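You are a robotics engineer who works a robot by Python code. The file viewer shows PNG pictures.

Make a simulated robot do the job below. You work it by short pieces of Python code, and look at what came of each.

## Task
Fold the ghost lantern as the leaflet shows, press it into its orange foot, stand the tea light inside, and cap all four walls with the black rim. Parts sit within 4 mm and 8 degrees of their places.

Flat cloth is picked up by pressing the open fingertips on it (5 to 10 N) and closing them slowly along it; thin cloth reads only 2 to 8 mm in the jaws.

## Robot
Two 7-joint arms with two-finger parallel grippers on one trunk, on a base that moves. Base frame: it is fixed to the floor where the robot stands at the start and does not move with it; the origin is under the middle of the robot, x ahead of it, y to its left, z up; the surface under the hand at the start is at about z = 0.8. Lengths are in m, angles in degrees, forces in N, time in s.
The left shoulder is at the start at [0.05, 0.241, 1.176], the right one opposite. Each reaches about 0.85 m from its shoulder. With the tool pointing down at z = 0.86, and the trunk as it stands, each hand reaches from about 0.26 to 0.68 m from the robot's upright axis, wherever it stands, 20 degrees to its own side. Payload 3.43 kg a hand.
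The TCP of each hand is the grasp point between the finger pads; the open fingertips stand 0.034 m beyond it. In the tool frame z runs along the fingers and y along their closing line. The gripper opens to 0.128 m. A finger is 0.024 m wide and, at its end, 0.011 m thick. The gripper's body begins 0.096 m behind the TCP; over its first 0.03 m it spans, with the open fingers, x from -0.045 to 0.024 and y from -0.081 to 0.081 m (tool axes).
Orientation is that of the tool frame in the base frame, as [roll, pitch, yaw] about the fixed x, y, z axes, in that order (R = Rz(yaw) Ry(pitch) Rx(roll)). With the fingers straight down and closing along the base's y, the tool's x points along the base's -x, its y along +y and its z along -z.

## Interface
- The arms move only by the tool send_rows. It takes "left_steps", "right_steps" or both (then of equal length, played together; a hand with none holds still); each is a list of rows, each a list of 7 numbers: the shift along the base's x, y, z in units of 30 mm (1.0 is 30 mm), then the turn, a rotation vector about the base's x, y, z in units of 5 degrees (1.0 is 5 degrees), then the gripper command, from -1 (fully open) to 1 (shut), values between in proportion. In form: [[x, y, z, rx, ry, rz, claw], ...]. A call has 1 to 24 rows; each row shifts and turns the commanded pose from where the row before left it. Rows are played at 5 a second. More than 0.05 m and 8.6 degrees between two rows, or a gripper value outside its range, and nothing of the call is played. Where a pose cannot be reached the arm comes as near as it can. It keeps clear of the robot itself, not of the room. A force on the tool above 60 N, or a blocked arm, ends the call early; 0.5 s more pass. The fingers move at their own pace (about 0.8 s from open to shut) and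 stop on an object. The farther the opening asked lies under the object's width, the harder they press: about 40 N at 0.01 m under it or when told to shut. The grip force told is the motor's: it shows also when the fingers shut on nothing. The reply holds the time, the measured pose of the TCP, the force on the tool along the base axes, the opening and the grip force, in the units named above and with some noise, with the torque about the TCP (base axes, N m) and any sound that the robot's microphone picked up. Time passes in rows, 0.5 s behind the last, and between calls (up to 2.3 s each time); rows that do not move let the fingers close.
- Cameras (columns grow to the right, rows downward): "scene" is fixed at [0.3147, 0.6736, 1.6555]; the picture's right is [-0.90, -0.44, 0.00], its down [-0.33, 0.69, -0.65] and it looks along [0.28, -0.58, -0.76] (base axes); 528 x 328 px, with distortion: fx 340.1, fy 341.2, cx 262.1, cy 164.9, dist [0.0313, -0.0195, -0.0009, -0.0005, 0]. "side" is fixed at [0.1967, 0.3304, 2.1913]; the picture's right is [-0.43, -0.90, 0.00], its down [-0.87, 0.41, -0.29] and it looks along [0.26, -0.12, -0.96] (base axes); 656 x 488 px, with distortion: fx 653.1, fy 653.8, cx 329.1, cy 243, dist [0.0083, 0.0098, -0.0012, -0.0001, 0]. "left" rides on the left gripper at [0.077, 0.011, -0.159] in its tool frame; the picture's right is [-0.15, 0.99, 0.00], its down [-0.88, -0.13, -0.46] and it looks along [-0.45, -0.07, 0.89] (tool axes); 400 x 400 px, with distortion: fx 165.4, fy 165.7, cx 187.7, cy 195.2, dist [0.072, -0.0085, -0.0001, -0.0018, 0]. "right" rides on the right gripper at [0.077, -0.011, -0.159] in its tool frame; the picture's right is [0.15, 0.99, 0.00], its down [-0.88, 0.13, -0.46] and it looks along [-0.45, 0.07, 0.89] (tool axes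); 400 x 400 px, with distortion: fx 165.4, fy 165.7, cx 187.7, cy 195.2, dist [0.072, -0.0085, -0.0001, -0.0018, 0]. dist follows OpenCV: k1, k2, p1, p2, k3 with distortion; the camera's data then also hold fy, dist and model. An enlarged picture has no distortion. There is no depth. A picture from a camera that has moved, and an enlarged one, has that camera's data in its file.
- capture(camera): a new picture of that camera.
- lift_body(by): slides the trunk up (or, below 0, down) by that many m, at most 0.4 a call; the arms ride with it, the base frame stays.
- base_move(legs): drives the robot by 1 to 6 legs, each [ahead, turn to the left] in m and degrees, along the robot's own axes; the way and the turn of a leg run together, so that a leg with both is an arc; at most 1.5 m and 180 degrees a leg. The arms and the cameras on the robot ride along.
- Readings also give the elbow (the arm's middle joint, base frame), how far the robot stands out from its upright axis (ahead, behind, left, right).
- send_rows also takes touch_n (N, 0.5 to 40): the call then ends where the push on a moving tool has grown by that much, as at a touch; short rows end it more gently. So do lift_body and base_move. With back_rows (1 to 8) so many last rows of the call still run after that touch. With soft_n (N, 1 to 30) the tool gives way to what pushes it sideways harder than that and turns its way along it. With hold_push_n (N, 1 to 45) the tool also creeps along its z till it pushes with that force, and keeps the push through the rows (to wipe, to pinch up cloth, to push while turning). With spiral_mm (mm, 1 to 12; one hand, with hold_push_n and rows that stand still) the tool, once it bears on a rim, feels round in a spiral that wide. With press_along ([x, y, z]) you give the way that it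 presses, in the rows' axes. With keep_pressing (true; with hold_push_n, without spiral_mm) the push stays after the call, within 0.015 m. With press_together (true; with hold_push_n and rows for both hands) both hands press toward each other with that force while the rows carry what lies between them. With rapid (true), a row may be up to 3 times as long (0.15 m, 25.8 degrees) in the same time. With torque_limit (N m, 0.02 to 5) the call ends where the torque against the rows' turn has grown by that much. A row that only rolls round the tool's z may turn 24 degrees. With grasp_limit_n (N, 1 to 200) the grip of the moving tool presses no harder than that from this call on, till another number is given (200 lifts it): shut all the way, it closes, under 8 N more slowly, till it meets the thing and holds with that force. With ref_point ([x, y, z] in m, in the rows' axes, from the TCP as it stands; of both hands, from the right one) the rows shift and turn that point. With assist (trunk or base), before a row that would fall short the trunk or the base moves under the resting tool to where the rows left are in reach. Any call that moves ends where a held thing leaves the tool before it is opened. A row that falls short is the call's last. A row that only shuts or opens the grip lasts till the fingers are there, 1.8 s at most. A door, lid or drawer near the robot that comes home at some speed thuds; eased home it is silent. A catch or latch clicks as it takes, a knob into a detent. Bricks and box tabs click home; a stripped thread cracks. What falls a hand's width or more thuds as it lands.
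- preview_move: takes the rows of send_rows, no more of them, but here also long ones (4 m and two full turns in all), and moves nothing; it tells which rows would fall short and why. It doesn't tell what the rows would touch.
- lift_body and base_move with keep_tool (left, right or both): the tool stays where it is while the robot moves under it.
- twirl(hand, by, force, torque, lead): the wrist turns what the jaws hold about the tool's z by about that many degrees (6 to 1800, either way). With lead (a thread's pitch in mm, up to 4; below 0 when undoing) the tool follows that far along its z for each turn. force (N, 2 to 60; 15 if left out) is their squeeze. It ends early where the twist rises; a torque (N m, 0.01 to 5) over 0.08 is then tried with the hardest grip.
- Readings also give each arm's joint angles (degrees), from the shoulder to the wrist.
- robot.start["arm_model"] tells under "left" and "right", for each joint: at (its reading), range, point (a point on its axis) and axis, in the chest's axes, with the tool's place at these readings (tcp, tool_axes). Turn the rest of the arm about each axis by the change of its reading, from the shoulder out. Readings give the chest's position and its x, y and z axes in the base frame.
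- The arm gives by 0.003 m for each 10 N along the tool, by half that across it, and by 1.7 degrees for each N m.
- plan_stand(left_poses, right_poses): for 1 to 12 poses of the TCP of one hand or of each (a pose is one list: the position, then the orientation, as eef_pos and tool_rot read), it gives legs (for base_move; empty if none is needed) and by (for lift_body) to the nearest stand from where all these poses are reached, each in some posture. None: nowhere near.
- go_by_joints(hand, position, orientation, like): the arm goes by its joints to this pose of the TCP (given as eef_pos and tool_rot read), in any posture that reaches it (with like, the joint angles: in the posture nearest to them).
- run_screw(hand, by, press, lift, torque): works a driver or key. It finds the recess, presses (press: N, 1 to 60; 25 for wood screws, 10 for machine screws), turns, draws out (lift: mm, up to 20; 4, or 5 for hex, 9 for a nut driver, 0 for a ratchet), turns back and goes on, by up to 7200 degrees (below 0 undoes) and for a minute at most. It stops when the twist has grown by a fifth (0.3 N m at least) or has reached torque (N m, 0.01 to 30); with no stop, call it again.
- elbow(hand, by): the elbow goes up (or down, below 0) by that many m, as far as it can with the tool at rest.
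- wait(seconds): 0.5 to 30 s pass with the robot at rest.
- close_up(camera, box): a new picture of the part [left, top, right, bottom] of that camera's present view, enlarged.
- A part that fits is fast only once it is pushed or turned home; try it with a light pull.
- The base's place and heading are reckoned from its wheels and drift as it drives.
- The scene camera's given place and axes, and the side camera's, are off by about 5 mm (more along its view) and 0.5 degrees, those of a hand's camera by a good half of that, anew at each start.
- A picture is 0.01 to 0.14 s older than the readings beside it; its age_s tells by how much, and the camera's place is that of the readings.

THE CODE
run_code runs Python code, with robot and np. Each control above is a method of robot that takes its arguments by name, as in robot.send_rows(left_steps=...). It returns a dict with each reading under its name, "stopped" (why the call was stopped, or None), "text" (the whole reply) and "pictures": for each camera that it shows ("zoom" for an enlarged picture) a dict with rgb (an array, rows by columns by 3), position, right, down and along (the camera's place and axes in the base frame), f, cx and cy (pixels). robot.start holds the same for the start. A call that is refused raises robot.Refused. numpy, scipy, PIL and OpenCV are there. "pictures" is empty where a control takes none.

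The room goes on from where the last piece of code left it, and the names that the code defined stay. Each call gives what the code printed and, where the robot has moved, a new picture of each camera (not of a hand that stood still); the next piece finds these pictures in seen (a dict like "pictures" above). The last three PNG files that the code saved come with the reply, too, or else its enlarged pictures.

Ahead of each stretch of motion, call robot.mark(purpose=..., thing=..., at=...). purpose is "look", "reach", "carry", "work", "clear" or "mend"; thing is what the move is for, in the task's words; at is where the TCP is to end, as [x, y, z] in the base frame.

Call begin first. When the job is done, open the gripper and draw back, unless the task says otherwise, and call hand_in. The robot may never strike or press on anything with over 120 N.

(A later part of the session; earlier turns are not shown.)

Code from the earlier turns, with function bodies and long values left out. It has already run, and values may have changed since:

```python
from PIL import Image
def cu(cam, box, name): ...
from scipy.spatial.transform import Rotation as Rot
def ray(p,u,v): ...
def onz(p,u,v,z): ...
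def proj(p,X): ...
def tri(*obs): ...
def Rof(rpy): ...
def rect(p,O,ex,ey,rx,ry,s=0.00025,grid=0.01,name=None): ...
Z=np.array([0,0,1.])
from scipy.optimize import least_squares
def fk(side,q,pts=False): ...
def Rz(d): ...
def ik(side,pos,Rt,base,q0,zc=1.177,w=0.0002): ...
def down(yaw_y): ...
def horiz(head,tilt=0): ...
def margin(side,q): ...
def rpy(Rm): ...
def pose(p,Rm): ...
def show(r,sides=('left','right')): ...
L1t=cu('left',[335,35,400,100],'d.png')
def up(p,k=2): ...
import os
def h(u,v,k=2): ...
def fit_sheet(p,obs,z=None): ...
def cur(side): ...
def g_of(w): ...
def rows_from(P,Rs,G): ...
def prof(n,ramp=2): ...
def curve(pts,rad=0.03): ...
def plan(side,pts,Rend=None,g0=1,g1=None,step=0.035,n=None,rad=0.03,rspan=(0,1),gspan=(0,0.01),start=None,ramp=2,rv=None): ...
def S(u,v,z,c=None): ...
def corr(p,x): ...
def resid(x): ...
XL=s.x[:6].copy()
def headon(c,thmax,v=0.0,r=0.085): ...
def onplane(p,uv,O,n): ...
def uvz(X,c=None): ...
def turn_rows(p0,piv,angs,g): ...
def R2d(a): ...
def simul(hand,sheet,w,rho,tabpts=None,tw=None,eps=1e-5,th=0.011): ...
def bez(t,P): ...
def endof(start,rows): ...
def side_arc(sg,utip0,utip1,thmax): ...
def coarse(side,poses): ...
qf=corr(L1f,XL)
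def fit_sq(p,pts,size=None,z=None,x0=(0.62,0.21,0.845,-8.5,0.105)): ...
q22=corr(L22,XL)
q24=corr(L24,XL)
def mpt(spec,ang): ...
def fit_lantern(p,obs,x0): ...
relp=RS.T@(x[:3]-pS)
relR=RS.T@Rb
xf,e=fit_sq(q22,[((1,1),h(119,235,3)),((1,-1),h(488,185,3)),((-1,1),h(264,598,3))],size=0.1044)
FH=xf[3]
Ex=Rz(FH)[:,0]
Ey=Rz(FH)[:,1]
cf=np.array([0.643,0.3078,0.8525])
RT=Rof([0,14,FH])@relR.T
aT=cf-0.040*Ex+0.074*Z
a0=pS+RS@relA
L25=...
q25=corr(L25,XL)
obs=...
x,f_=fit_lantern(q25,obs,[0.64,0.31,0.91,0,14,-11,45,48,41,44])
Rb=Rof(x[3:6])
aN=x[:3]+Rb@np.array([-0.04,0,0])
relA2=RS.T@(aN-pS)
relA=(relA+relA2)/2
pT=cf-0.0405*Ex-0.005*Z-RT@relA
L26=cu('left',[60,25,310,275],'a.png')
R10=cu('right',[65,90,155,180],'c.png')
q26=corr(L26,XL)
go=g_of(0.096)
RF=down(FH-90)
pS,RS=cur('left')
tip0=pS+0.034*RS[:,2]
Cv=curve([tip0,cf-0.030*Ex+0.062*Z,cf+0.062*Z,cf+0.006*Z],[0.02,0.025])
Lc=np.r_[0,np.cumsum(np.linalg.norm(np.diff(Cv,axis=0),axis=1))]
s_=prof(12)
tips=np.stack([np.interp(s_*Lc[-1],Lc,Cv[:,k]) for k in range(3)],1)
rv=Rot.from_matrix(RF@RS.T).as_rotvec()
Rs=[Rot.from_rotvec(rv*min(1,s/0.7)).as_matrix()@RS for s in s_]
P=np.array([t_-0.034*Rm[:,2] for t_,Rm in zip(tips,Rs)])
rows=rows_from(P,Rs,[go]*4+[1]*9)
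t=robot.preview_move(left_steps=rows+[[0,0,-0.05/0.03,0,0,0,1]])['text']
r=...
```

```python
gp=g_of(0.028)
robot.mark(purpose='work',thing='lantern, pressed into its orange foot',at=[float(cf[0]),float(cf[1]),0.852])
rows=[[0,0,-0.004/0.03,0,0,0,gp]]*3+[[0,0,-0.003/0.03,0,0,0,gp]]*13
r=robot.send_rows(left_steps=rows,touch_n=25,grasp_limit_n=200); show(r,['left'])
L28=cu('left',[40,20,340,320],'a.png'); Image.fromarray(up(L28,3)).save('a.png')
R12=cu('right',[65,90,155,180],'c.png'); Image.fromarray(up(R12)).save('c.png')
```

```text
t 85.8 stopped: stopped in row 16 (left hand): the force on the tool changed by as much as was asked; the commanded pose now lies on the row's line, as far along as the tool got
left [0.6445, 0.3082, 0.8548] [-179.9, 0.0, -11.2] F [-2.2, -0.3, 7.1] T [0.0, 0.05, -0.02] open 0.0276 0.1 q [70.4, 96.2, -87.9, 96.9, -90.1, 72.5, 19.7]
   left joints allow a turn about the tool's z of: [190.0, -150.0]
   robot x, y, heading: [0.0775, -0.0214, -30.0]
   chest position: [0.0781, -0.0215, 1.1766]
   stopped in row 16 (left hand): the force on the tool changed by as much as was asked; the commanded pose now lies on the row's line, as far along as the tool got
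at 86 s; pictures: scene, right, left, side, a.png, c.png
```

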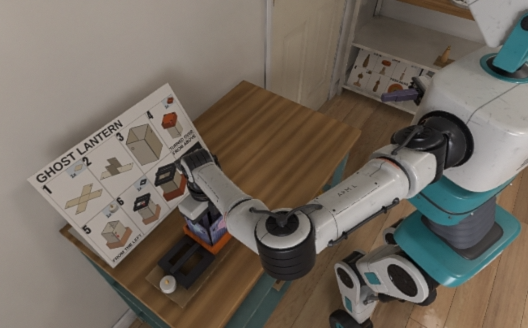

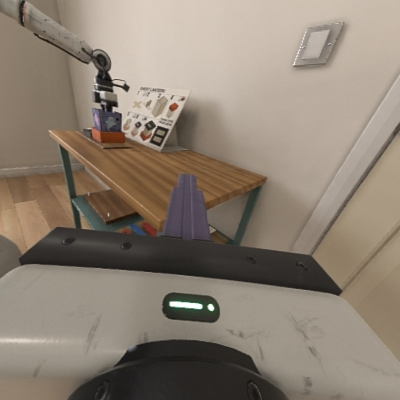

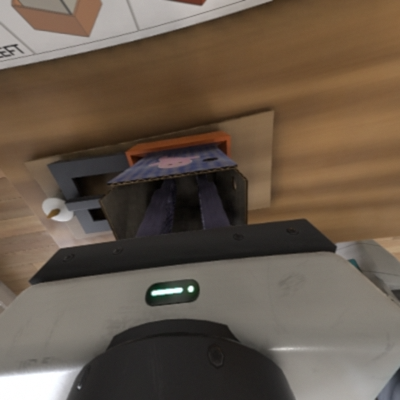

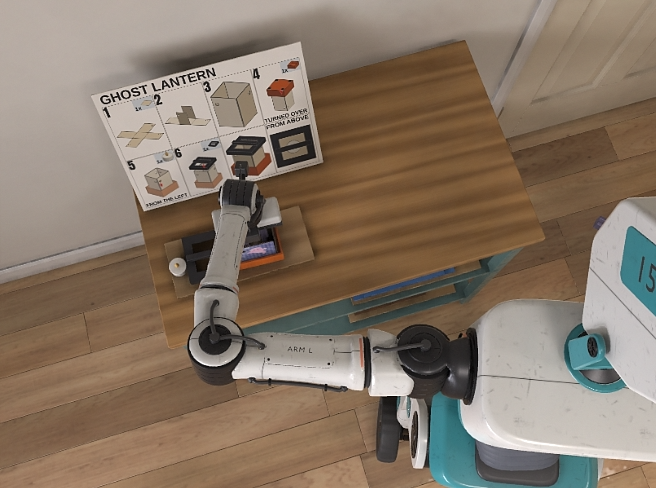

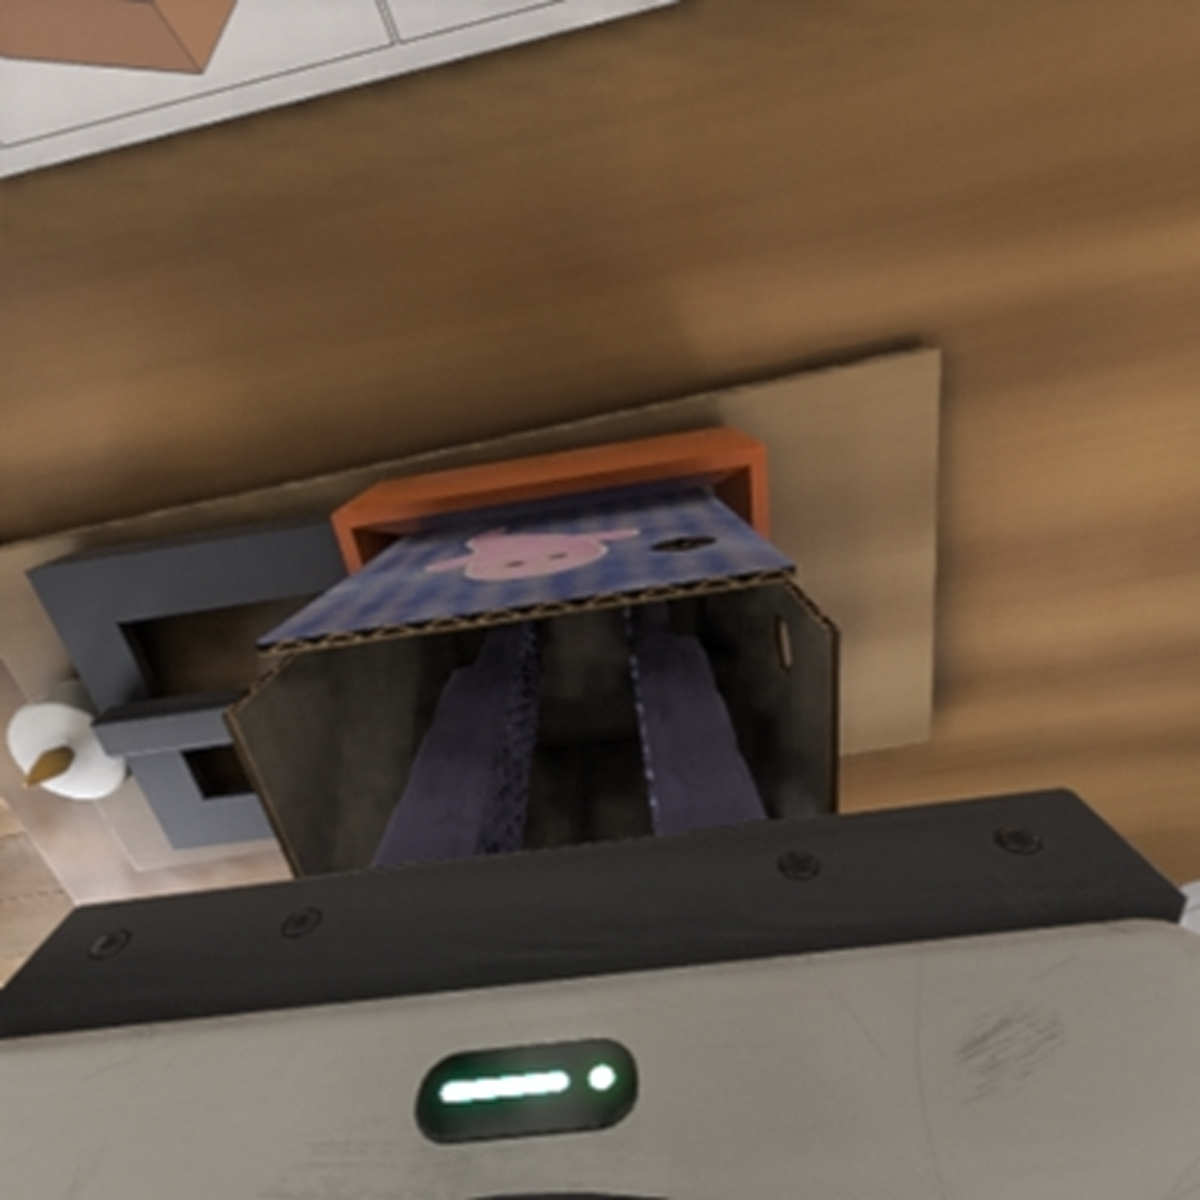

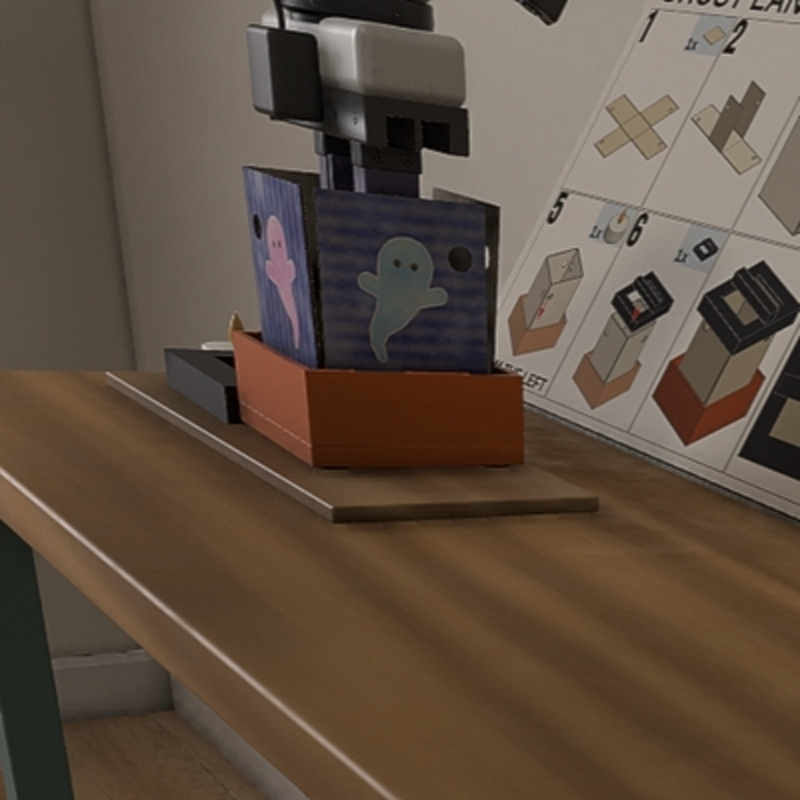

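```python
def diag_pt(p,uv,c,hd,sx,sy):
    Rm=Rz(hd); d=Rm@np.array([sx,sy,0])/2**.5; n=np.cross(d,Z); X=Rm.T@(onplane(p,uv,c,n)-c); return X
cOld=np.array([0.6161,0.2205,0.8527])
print('floor',diag_pt(qf,h(474,200),cOld,-8.4,-1,1),'knee',diag_pt(qf,h(511,178),cOld,-8.4,-1,1))
def fit_sym(p,pts,c,hd):
    f=lambda x:(proj(p,np.array([c+Rz(hd)@np.array([a[0]*x[0],a[1]*x[0],x[1]]) for a,b in pts]))-np.array([b for a,b in pts])).ravel()
    s=least_squares(f,[0.04,-0.03]); return s.x,np.abs(s.fun).max()
print('floor',fit_sym(qf,[((-1,1),h(474,200)),((1,1),h(557,491))],cOld,-8.4),'knee',fit_sym(qf,[((-1,1),h(511,178)),((1,1),h(596,500))],cOld,-8.4))
print('floor',fit_sym(q22,[((1,1),h(246,292,3)),((-1,1),h(327,544,3))],xf[:3],FH))
print('floor',fit_sym(q24,[((1,-1),h(433,266,3))],cf,FH))
q28=corr(L28,XL)
print('foot',[Rz(FH).T@(onz(q28,*h(*a,3),cf[2])-cf) for a in[(330,518),(767,444)]])
for zt in [0.929,0.931]:
    print(zt,[Rz(FH).T@(onz(q28,*h(*a,3),zt)-cf) for a in[(257,651),(795,574),(227,712),(837,629)]])
```

```text
floor [-0.0381  0.0381 -0.0281] knee [-0.0414  0.0414 -0.0147]
floor (array([ 0.0382, -0.0283]), np.float64(2.062201112775199)) knee (array([ 0.0413, -0.0159]), np.float64(1.6125293495844062))
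floor (array([ 0.0404, -0.0305]), np.float64(0.923901884077253))
floor (array([ 0.0396, -0.0197]), np.float64(7.105427357601002e-14))
foot [array([0.0509, 0.0531, 0.    ]), array([ 0.0524, -0.0524,  0.    ])]
0.929 [array([0.047 , 0.0391, 0.0765]), array([ 0.047 , -0.0387,  0.0765]), array([0.0379, 0.0473, 0.0765]), array([ 0.0379, -0.0446,  0.0765])]
0.931 [array([0.0477, 0.0379, 0.0785]), array([ 0.0478, -0.0382,  0.0785]), array([0.0388, 0.046 , 0.0785]), array([ 0.0388, -0.0439,  0.0785])]
at 86 s; pictures: none, as the robot has not moved
```

```python
r=robot.send_rows(left_steps=[[0,0,0,0,0,0,gp]]*5,hold_push_n=38); show(r,['left'])
L29=cu('left',[90,110,270,250],'a.png'); Image.fromarray(up(L29,3)).save('a.png')
L29t=cu('left',[15,140,135,260],'b.png'); Image.fromarray(up(L29t,2)).save('b.png')
for a,b in [((15,321),(929,740)),((197,746),(941,348))]:
    d=onz(q28,*h(*b,3),0.806)-onz(qf,*h(*a),0.806); print('mat',d,np.linalg.norm(d))
```

```text
t 87.0 stopped: None
left [0.6444, 0.3081, 0.8543] [-179.8, -0.5, -11.1] F [-4.7, 2.0, 37.1] T [0.01, 0.32, -0.08] open 0.0276 0.0 q [69.8, 96.0, -87.9, 96.5, -90.1, 71.7, 19.6]
   left joints allow a turn about the tool's z of: [190.0, -150.0]
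   robot x, y, heading: [0.0775, -0.0213, -30.0]
   chest position: [0.0751, -0.0229, 1.1771]
mat [0.0145 0.0399 0.    ] 0.04240535040335333
mat [0.0132 0.039  0.    ] 0.041181696209058476
at 87 s; pictures: scene, right, side, a.png, b.png
```

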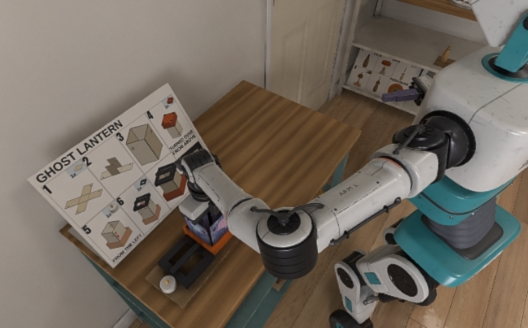

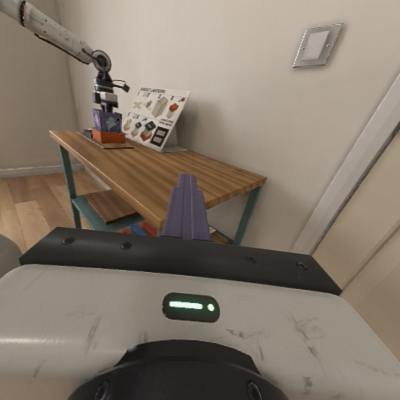

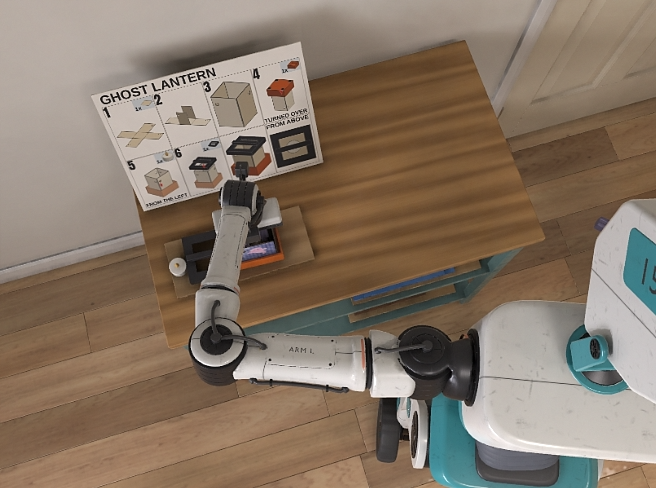

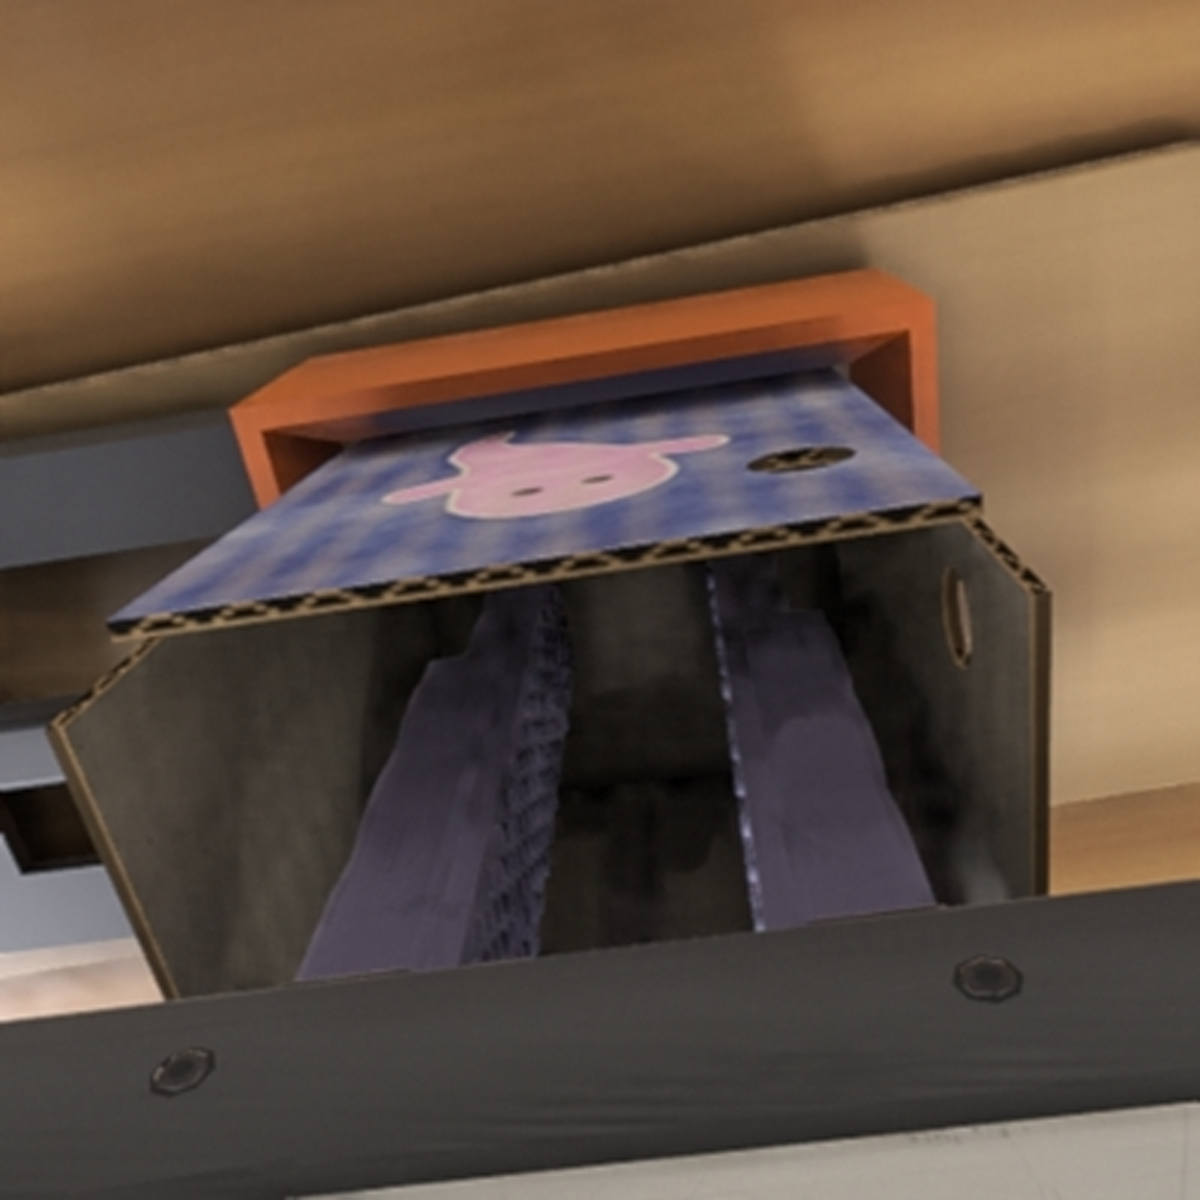

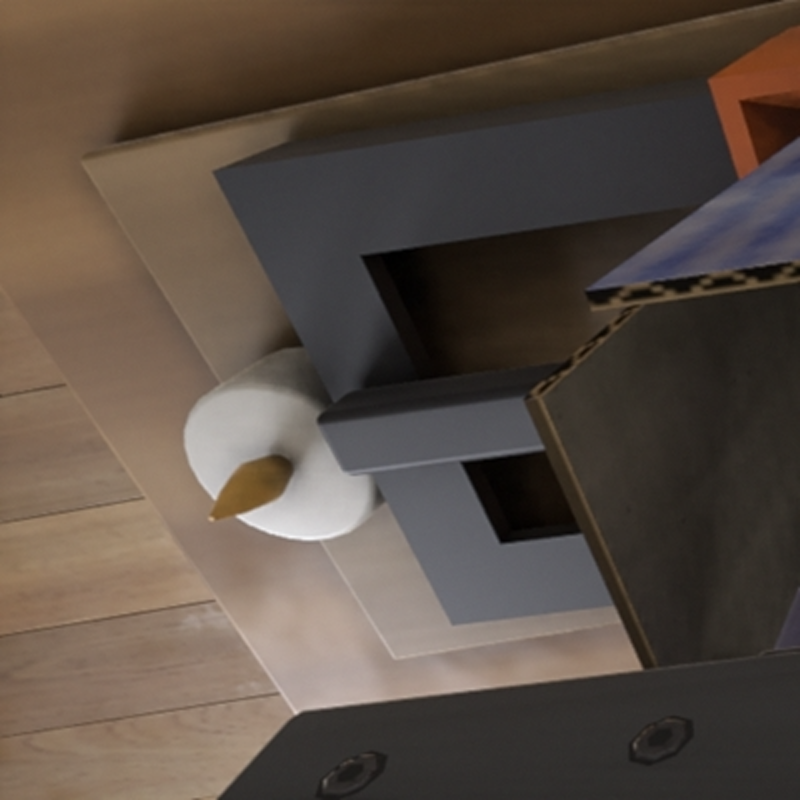

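```python
q29t=corr(L29t,XL)
ft=tri((q29t,*h(209,520)),(q25,*h(186,741,3)),(q26,*h(46,675,3))); fb=tri((q29t,*h(277,470)),(q25,*h(210,749,3)),(q26,*h(84,693,3))); print(ft,fb)
q1t=corr(L1t,XL); 
for zt in [fb[0][2]]:
    pts=np.array([onz(q1t,*h(*a),zt) for a in [(520,292),(596,370),(548,490),(410,557),(358,485),(420,348)]])
    s=least_squares(lambda x:np.linalg.norm(pts[:,:2]-x[:2],axis=1)-x[2],[0.65,0.44,0.02]); print('old tea',s.x,s.fun)
ct=np.r_[(ft[0][:2]+fb[0][:2])/2,0.806]; print(ct)
RG=down(FH-180); gt=g_of(0.064)
pS,RS=cur('left'); pcmd=np.array([0.6445,0.3082,0.8548-0.0105])
rows=plan('left',[np.r_[0.6435,0.308,1.005],np.r_[ct[:2],1.005],np.r_[ct[:2],0.895]],RG,g0=gp,g1=gt,gspan=(0.45,0.5),step=0.03,rad=[0.035,0.07],rspan=(0.3,0.9),start=(pcmd,RF),n=22)
t=robot.preview_move(left_steps=rows)['text']; print(len(rows),t,np.abs(np.array(rows)).max(0))
if t.startswith('every'):
    robot.mark(purpose='reach',thing='tea light',at=[float(ct[0]),float(ct[1]),0.844])
    r=robot.send_rows(left_steps=rows); show(r,['left'])
    L30=cu('left',[130,100,250,220],'a.png'); Image.fromarray(up(L30,2)).save('a.png')
    L30b=cu('left',[70,0,270,200],'b.png'); Image.fromarray(up(L30b,3)).save('b.png')
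    S5=cu('side',[200,190,310,280],'c.png'); Image.fromarray(up(S5,2)).save('c.png')
```

```text
(array([0.661 , 0.4828, 0.8448]), [0.00019944425587665185, 0.00125702939992687, 0.0012431704582388182]) (array([0.6608, 0.4829, 0.8265]), [0.0005465162241367588, 0.0008080011390739842, 0.000615965348415315])
old tea [0.6475 0.4361 0.0187] [ 0.0003 -0.0003  0.0001  0.0001 -0.0002 -0.0001]
[0.6609 0.4829 0.806 ]
22 every row is in reach [0.067  0.6745 0.6778 0.     0.     1.5    0.5625]
t 91.8 stopped: None
left [0.6608, 0.4822, 0.8879] [179.9, -0.5, -100.9] F [-0.7, -0.2, -0.2] T [0.03, 0.0, -0.04] open 0.0635 0.0 q [70.1, 100.1, -86.0, 67.2, -80.3, 77.2, -104.7]
   left joints allow a turn about the tool's z of: [60.0, -270.0]
   robot x, y, heading: [0.0775, -0.0214, -30.0]
   chest position: [0.0798, -0.021, 1.1767]
at 92 s; pictures: scene, right, left, side, a.png, b.png, c.png
```

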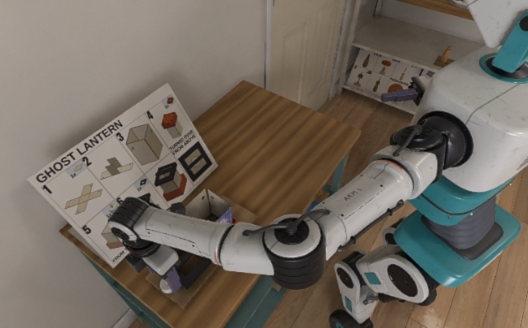

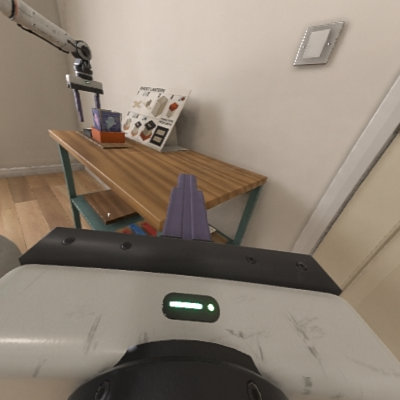

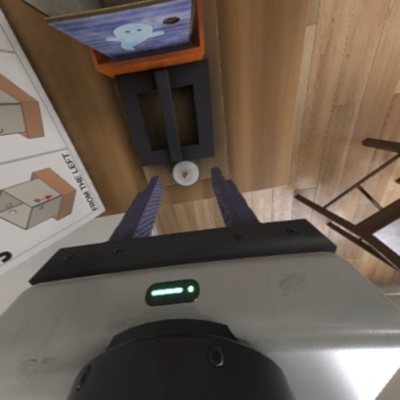

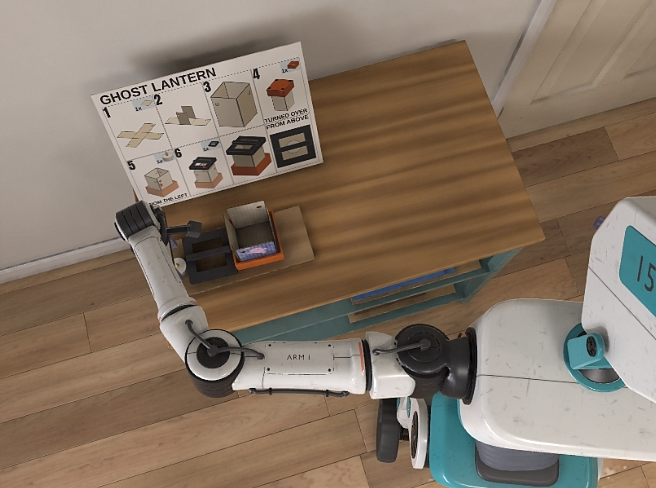

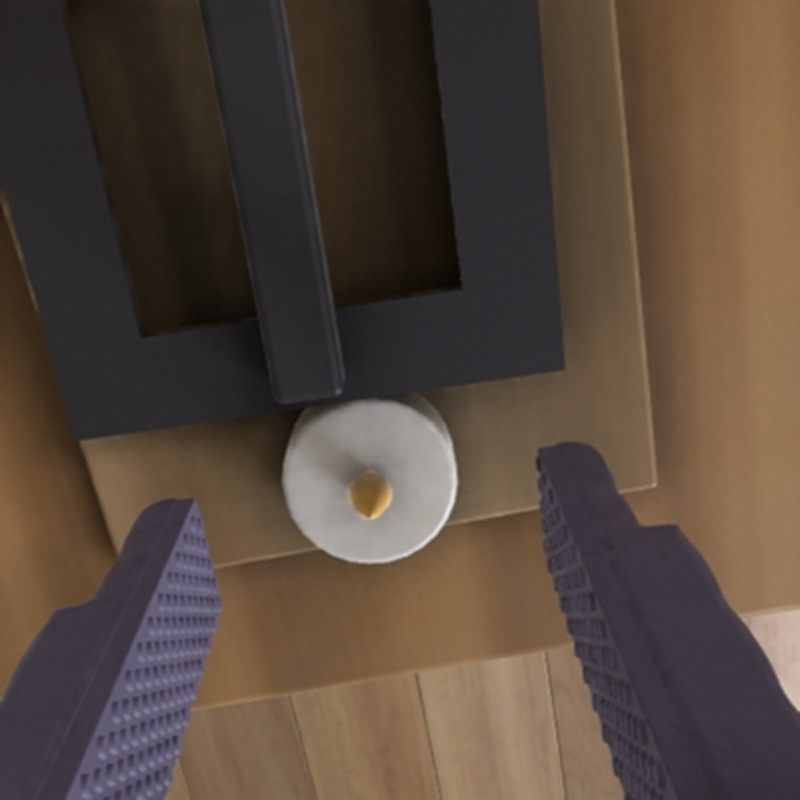

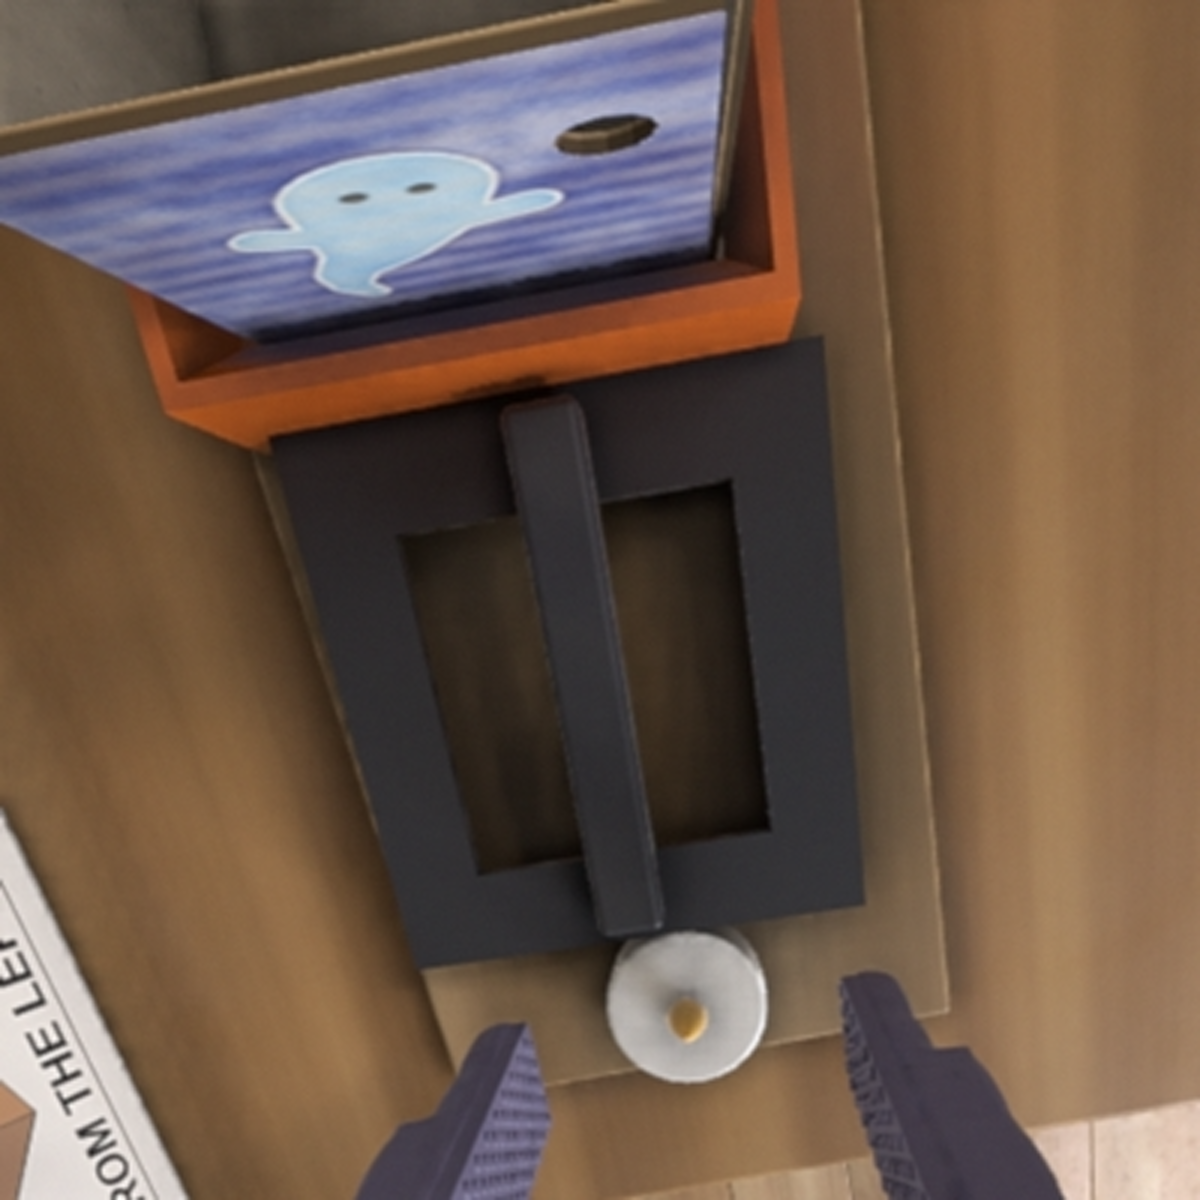

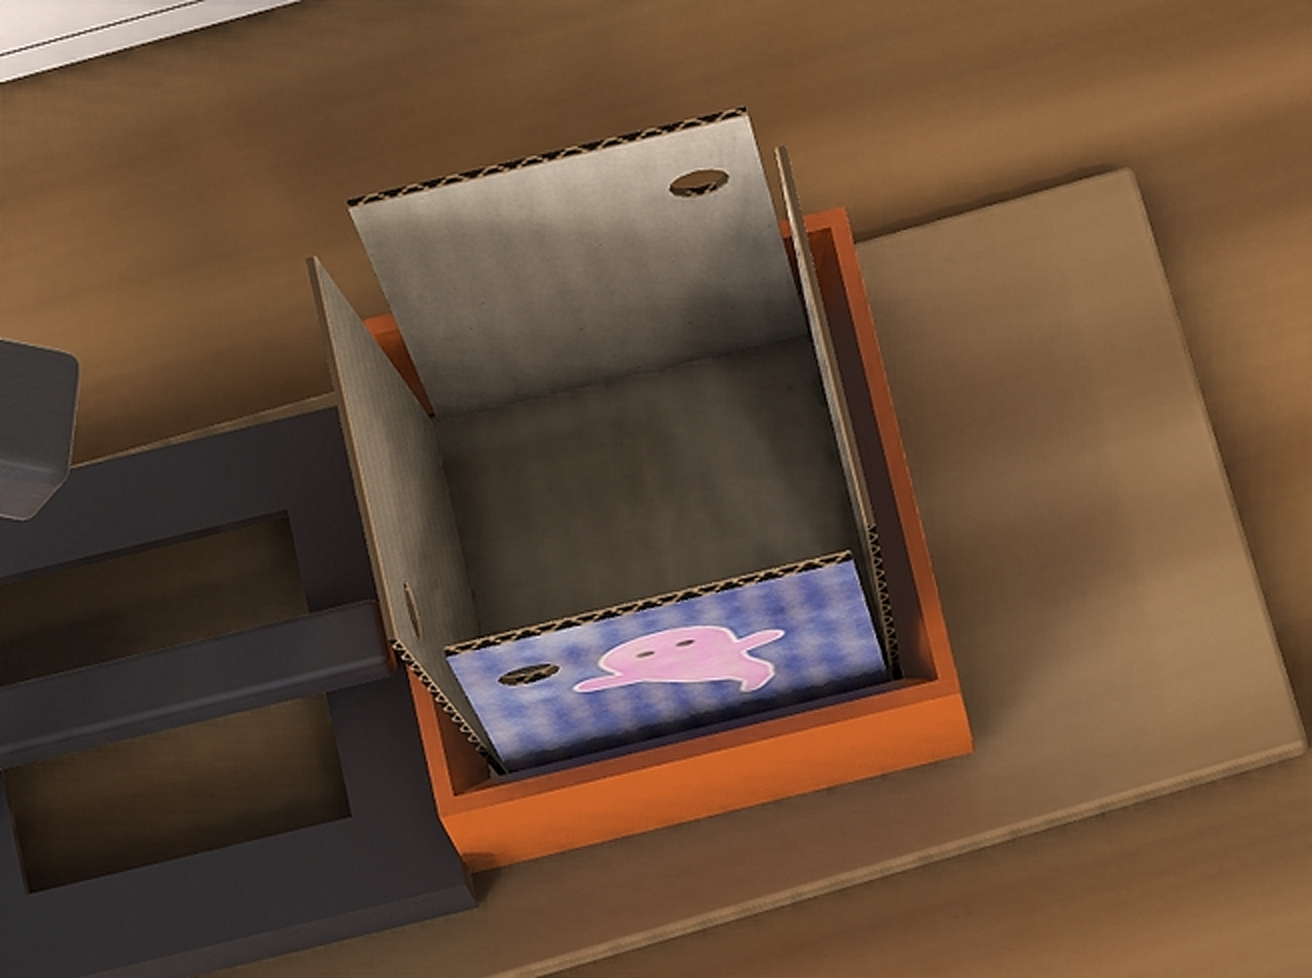

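```python
q30=corr(L30,XL)
pts=np.array([onz(q30,*h(*a),0.8255) for a in [(283,483),(457,478),(371,563),(370,399),(308,540),(433,538)]])
s=least_squares(lambda x:np.linalg.norm(pts[:,:2]-x[:2],axis=1)-x[2],[0.65,0.48,0.02]); print(s.x,s.fun)
print(tri((q29t,*h(209,520)),(q25,*h(186,741,3)),(q26,*h(46,675,3)),(q30,*h(372,517))))
ct=np.r_[(s.x[:2]*2+ct[:2])/3,0.806]; print(ct)
rows=plan('left',[np.r_[ct[:2],0.844]],RG,g0=g_of(0.056),step=0.014)
r=robot.send_rows(left_steps=rows); show(r,['left'])
gT=g_of(0.030)
r=robot.send_rows(left_steps=[[0,0,0,0,0,0,gT]]); show(r,['left'])
L31=cu('left',[145,130,225,210],'a.png'); Image.fromarray(up(L31,2)).save('a.png')
```

```text
[0.6629 0.484  0.0188] [ 0.      0.0001 -0.0002 -0.0001  0.0002 -0.    ]
(array([0.6615, 0.4837, 0.8441]), [0.0008616472360436648, 0.0011219371284494307, 0.001420555109045744, 0.0012784371293855777])
[0.6622 0.4836 0.806 ]
t 93.3 stopped: None
left [0.6609, 0.4831, 0.8442] [179.8, 0.1, -100.8] F [-0.4, -0.5, -1.0] T [-0.02, 0.01, 0.02] open 0.0557 0.0 q [66.7, 97.4, -91.6, 65.3, -76.6, 69.2, -105.4]
   left joints allow a turn about the tool's z of: [60.0, -270.0]
   robot x, y, heading: [0.0775, -0.0213, -30.0]
   chest position: [0.0797, -0.021, 1.1767]
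t 94.1 stopped: None
left [0.6608, 0.4834, 0.8445] [179.8, 0.2, -100.8] F [0.0, -0.2, 0.3] T [-0.01, 0.03, 0.03] open 0.0361 26.0 q [66.7, 97.5, -91.5, 65.3, -76.6, 69.2, -105.4]
   left joints allow a turn about the tool's z of: [60.0, -270.0]
   robot x, y, heading: [0.0775, -0.0214, -30.0]
   chest position: [0.0797, -0.0211, 1.1767]
at 94 s; pictures: scene, left, side, a.png
```

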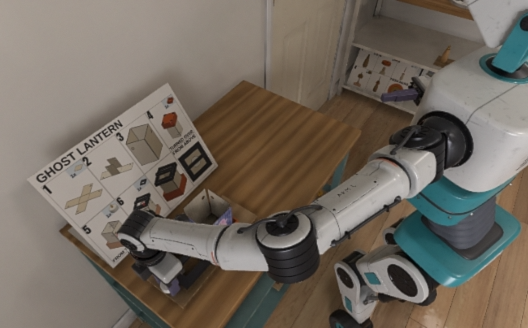

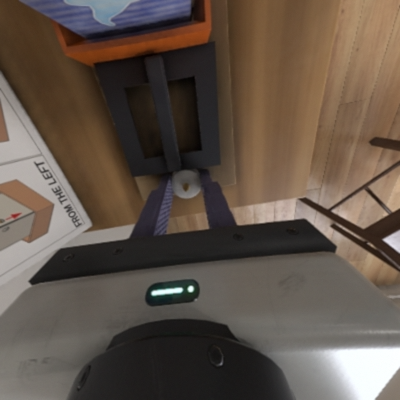

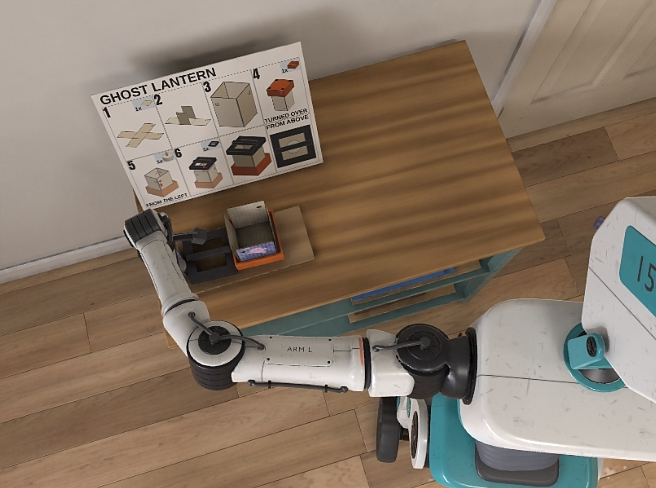

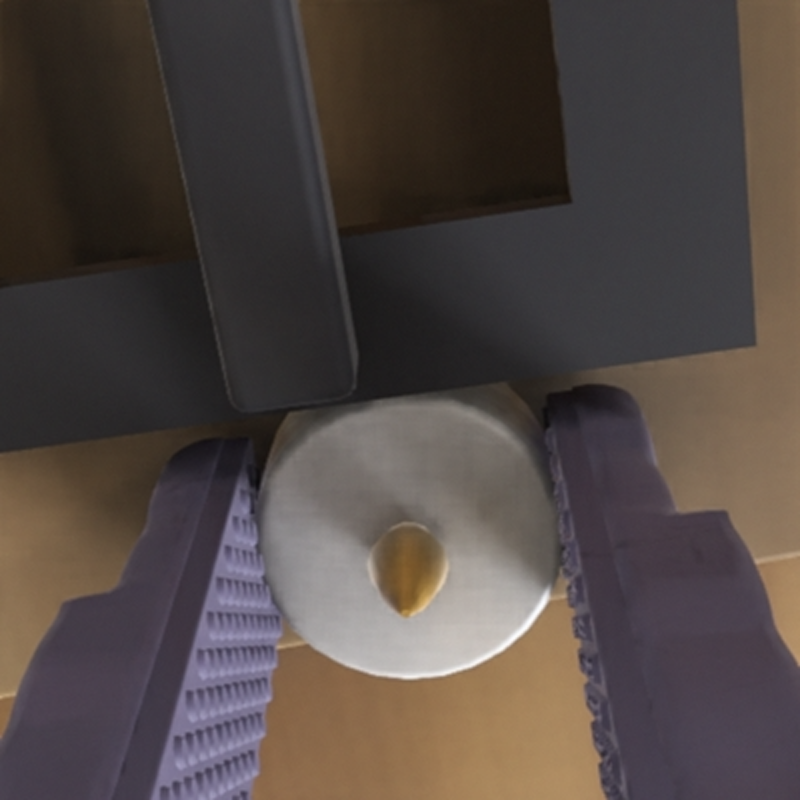

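```python
q31=corr(L31,XL); pS,RS=cur('left')
pts=np.array([onz(q31,*h(*a),0.8255) for a in [(260,540),(560,535),(412,679),(408,398),(305,638),(520,632)]])
s=least_squares(lambda x:np.linalg.norm(pts[:,:2]-x[:2],axis=1)-x[2],[0.65,0.48,0.02]); print(s.x,s.fun)
relT=RS.T@(np.r_[s.x[:2],0.806]-pS); print(relT, RS.T@(onz(q31,*h(407,612),0.8445)-pS))
L31b=cu('left',[40,0,250,210],'d.png'); os.remove('d.png')
cl=np.array([0.6432,0.3080,0.821]); pT=np.r_[(cl-RG@relT)[:2],0.985]
rows=plan('left',[pS+0.004*Ey+0.025*Z,np.r_[pS[:2],1.005],np.r_[pT[:2],1.005],pT],RG,g0=gT,step=0.028,rad=[0.012,0.08,0.02])
t=robot.preview_move(left_steps=rows)['text']; print(len(rows),t)
if t.startswith('every'):
    robot.mark(purpose='carry',thing='tea light, into the lantern',at=[float(pT[0]),float(pT[1]),0.86])
    r=robot.send_rows(left_steps=rows); show(r,['left'])
    L32=cu('left',[120,110,250,240],'a.png'); Image.fromarray(up(L32,3)).save('a.png')
    R13=cu('right',[65,80,155,170],'c.png'); Image.fromarray(up(R13)).save('c.png')
```

```text
[0.6613 0.4829 0.0184] [-0.0002 -0.0001  0.0003  0.0002 -0.     -0.0001]
[ 0.0005 -0.0007  0.0385] [ 0.0005 -0.0008 -0.    ]
14 every row is in reach
t 97.3 stopped: None
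left [0.6428, 0.3087, 0.9846] [-179.7, 0.2, -101.4] F [-0.2, -0.3, 0.8] T [0.01, 0.0, -0.02] open 0.0361 26.3 q [75.0, 99.1, -69.5, 99.2, -87.0, 95.1, -70.7]
   left joints allow a turn about the tool's z of: [100.0, -240.0]
   robot x, y, heading: [0.0775, -0.0213, -30.0]
   chest position: [0.0803, -0.0217, 1.1763]
at 97 s; pictures: scene, left, side, a.png, c.png
```

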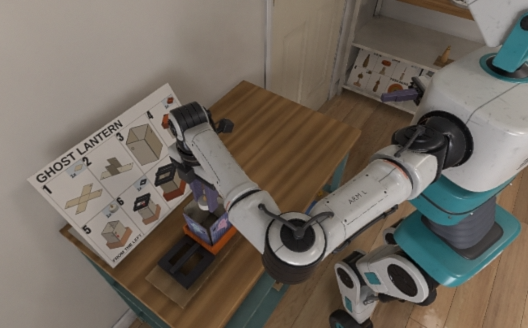

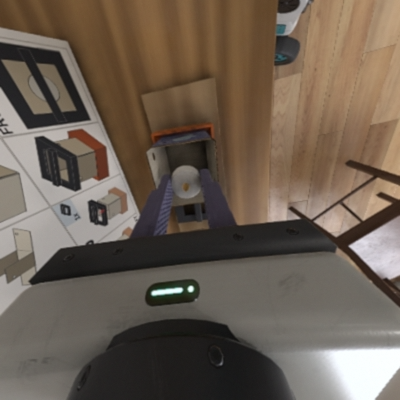

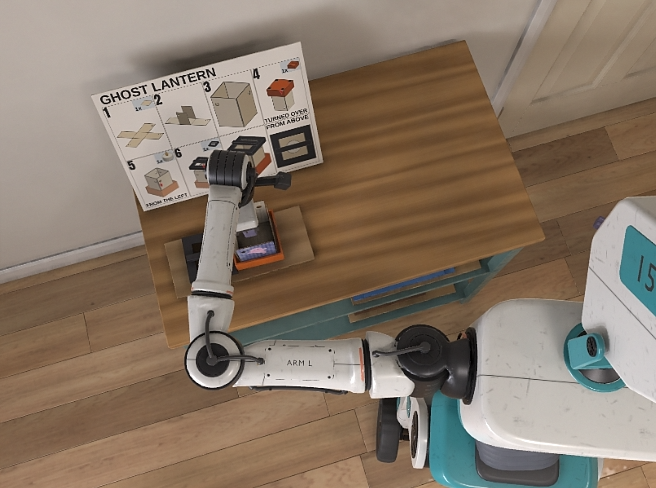

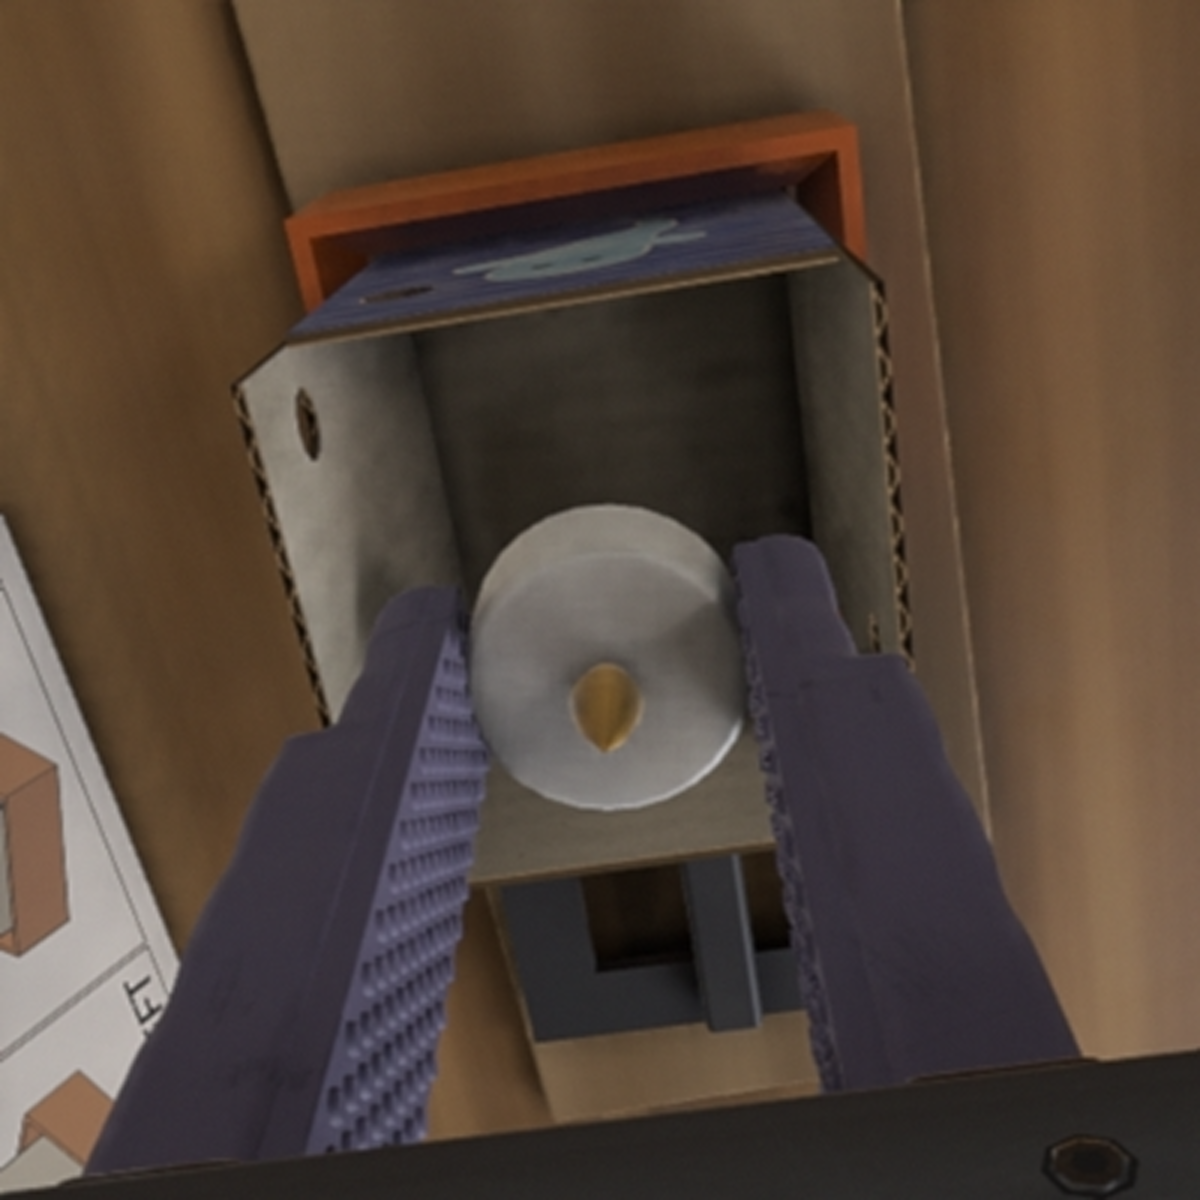

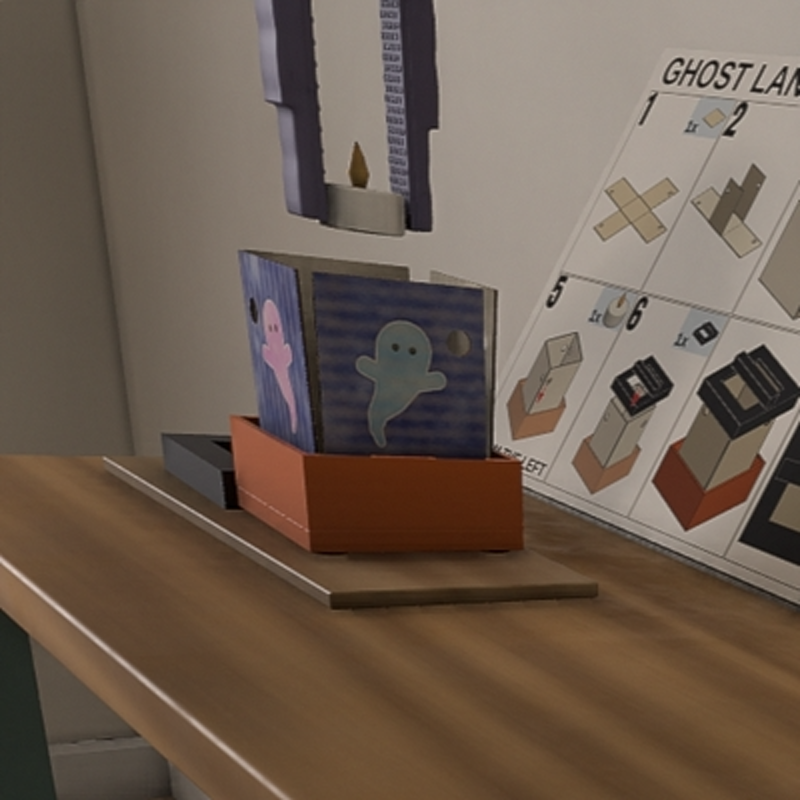

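```python
q32=corr(L32,XL); pS,RS=cur('left')
def F(X): return Rz(FH).T@(np.array(X)-np.r_[cl[:2],0])
print('foot',[F(onz(q32,*h(*a,3),0.8525)) for a in[(285,221),(858,125)]])
for zt in [0.929,0.931]:
    print(zt)
    print(' D',[F(onz(q32,*h(*a,3),zt)) for a in[(286,340),(838,255)]])
    print(' C',[F(onz(q32,*h(*a,3),zt)) for a in[(236,388),(326,724)]])
    print(' A',[F(onz(q32,*h(*a,3),zt)) for a in[(880,286),(907,655)]])
    print(' B',[F(onz(q32,*h(*a,3),zt)) for a in[(475,883),(770,847)]])
print('floor edges',[F(onz(q32,*h(*a,3),0.821)) for a in[(414,340),(462,580),(787,275),(810,530)]])
print('light',F(pS+RS@relT))
# side camera, relative to the foot's top as it sees it
xs,e=fit_sq(S5,[((1,1),h(361,320)),((1,-1),h(847,208)),((-1,-1),h(960,693)),((-1,1),h(441,817))],z=0.8525,x0=(0.64,0.3,0.85,-11,0.104)); print(xs,e)
for nm,a in [('C',(348,205)),('C',(746,110)),('D',(781,147)),('D',(871,524)),('A',(850,553)),('A',(445,654)),('B',(395,641)),('B',(312,257))]:
    print(nm,Rz(xs[3]).T@(onz(S5,*h(*a),0.930)-np.r_[xs[:2],0]))
```

```text
foot [array([ 0.0524, -0.0499,  0.8525]), array([-0.0523, -0.0504,  0.8525])]
0.929
 D [array([ 0.0388, -0.0417,  0.929 ]), array([-0.0388, -0.0415,  0.929 ])]
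 C [array([ 0.0475, -0.0362,  0.929 ]), array([0.0474, 0.0172, 0.929 ])]
 A [array([-0.0442, -0.0366,  0.929 ]), array([-0.0442,  0.019 ,  0.929 ])]
 B [array([0.0297, 0.0494, 0.929 ]), array([-0.0196,  0.0498,  0.929 ])]
0.931
 D [array([ 0.0383, -0.042 ,  0.931 ]), array([-0.0386, -0.0419,  0.931 ])]
 C [array([ 0.047 , -0.0366,  0.931 ]), array([0.0468, 0.0163, 0.931 ])]
 A [array([-0.0439, -0.0369,  0.931 ]), array([-0.0439,  0.0182,  0.931 ])]
 B [array([0.0293, 0.0483, 0.931 ]), array([-0.0196,  0.0487,  0.931 ])]
floor edges [array([ 0.0388, -0.0199,  0.821 ]), array([0.0393, 0.0335, 0.821 ]), array([-0.0395, -0.0213,  0.821 ]), array([-0.039 ,  0.0335,  0.821 ])]
light [0.0004 0.0002 0.9461]
[  0.6416   0.2972 -10.2641 -12.1482   0.1027] 5.998820666216602
C [0.0458 0.0407 0.93  ]
C [ 0.0475 -0.0361  0.93  ]
D [ 0.0387 -0.0411  0.93  ]
D [-0.0382 -0.0425  0.93  ]
A [-0.0428 -0.0375  0.93  ]
A [-0.0449  0.0394  0.93  ]
B [-0.0404  0.0479  0.93  ]
B [0.0372 0.0492 0.93  ]
at 97 s; pictures: none, as the robot has not moved
```

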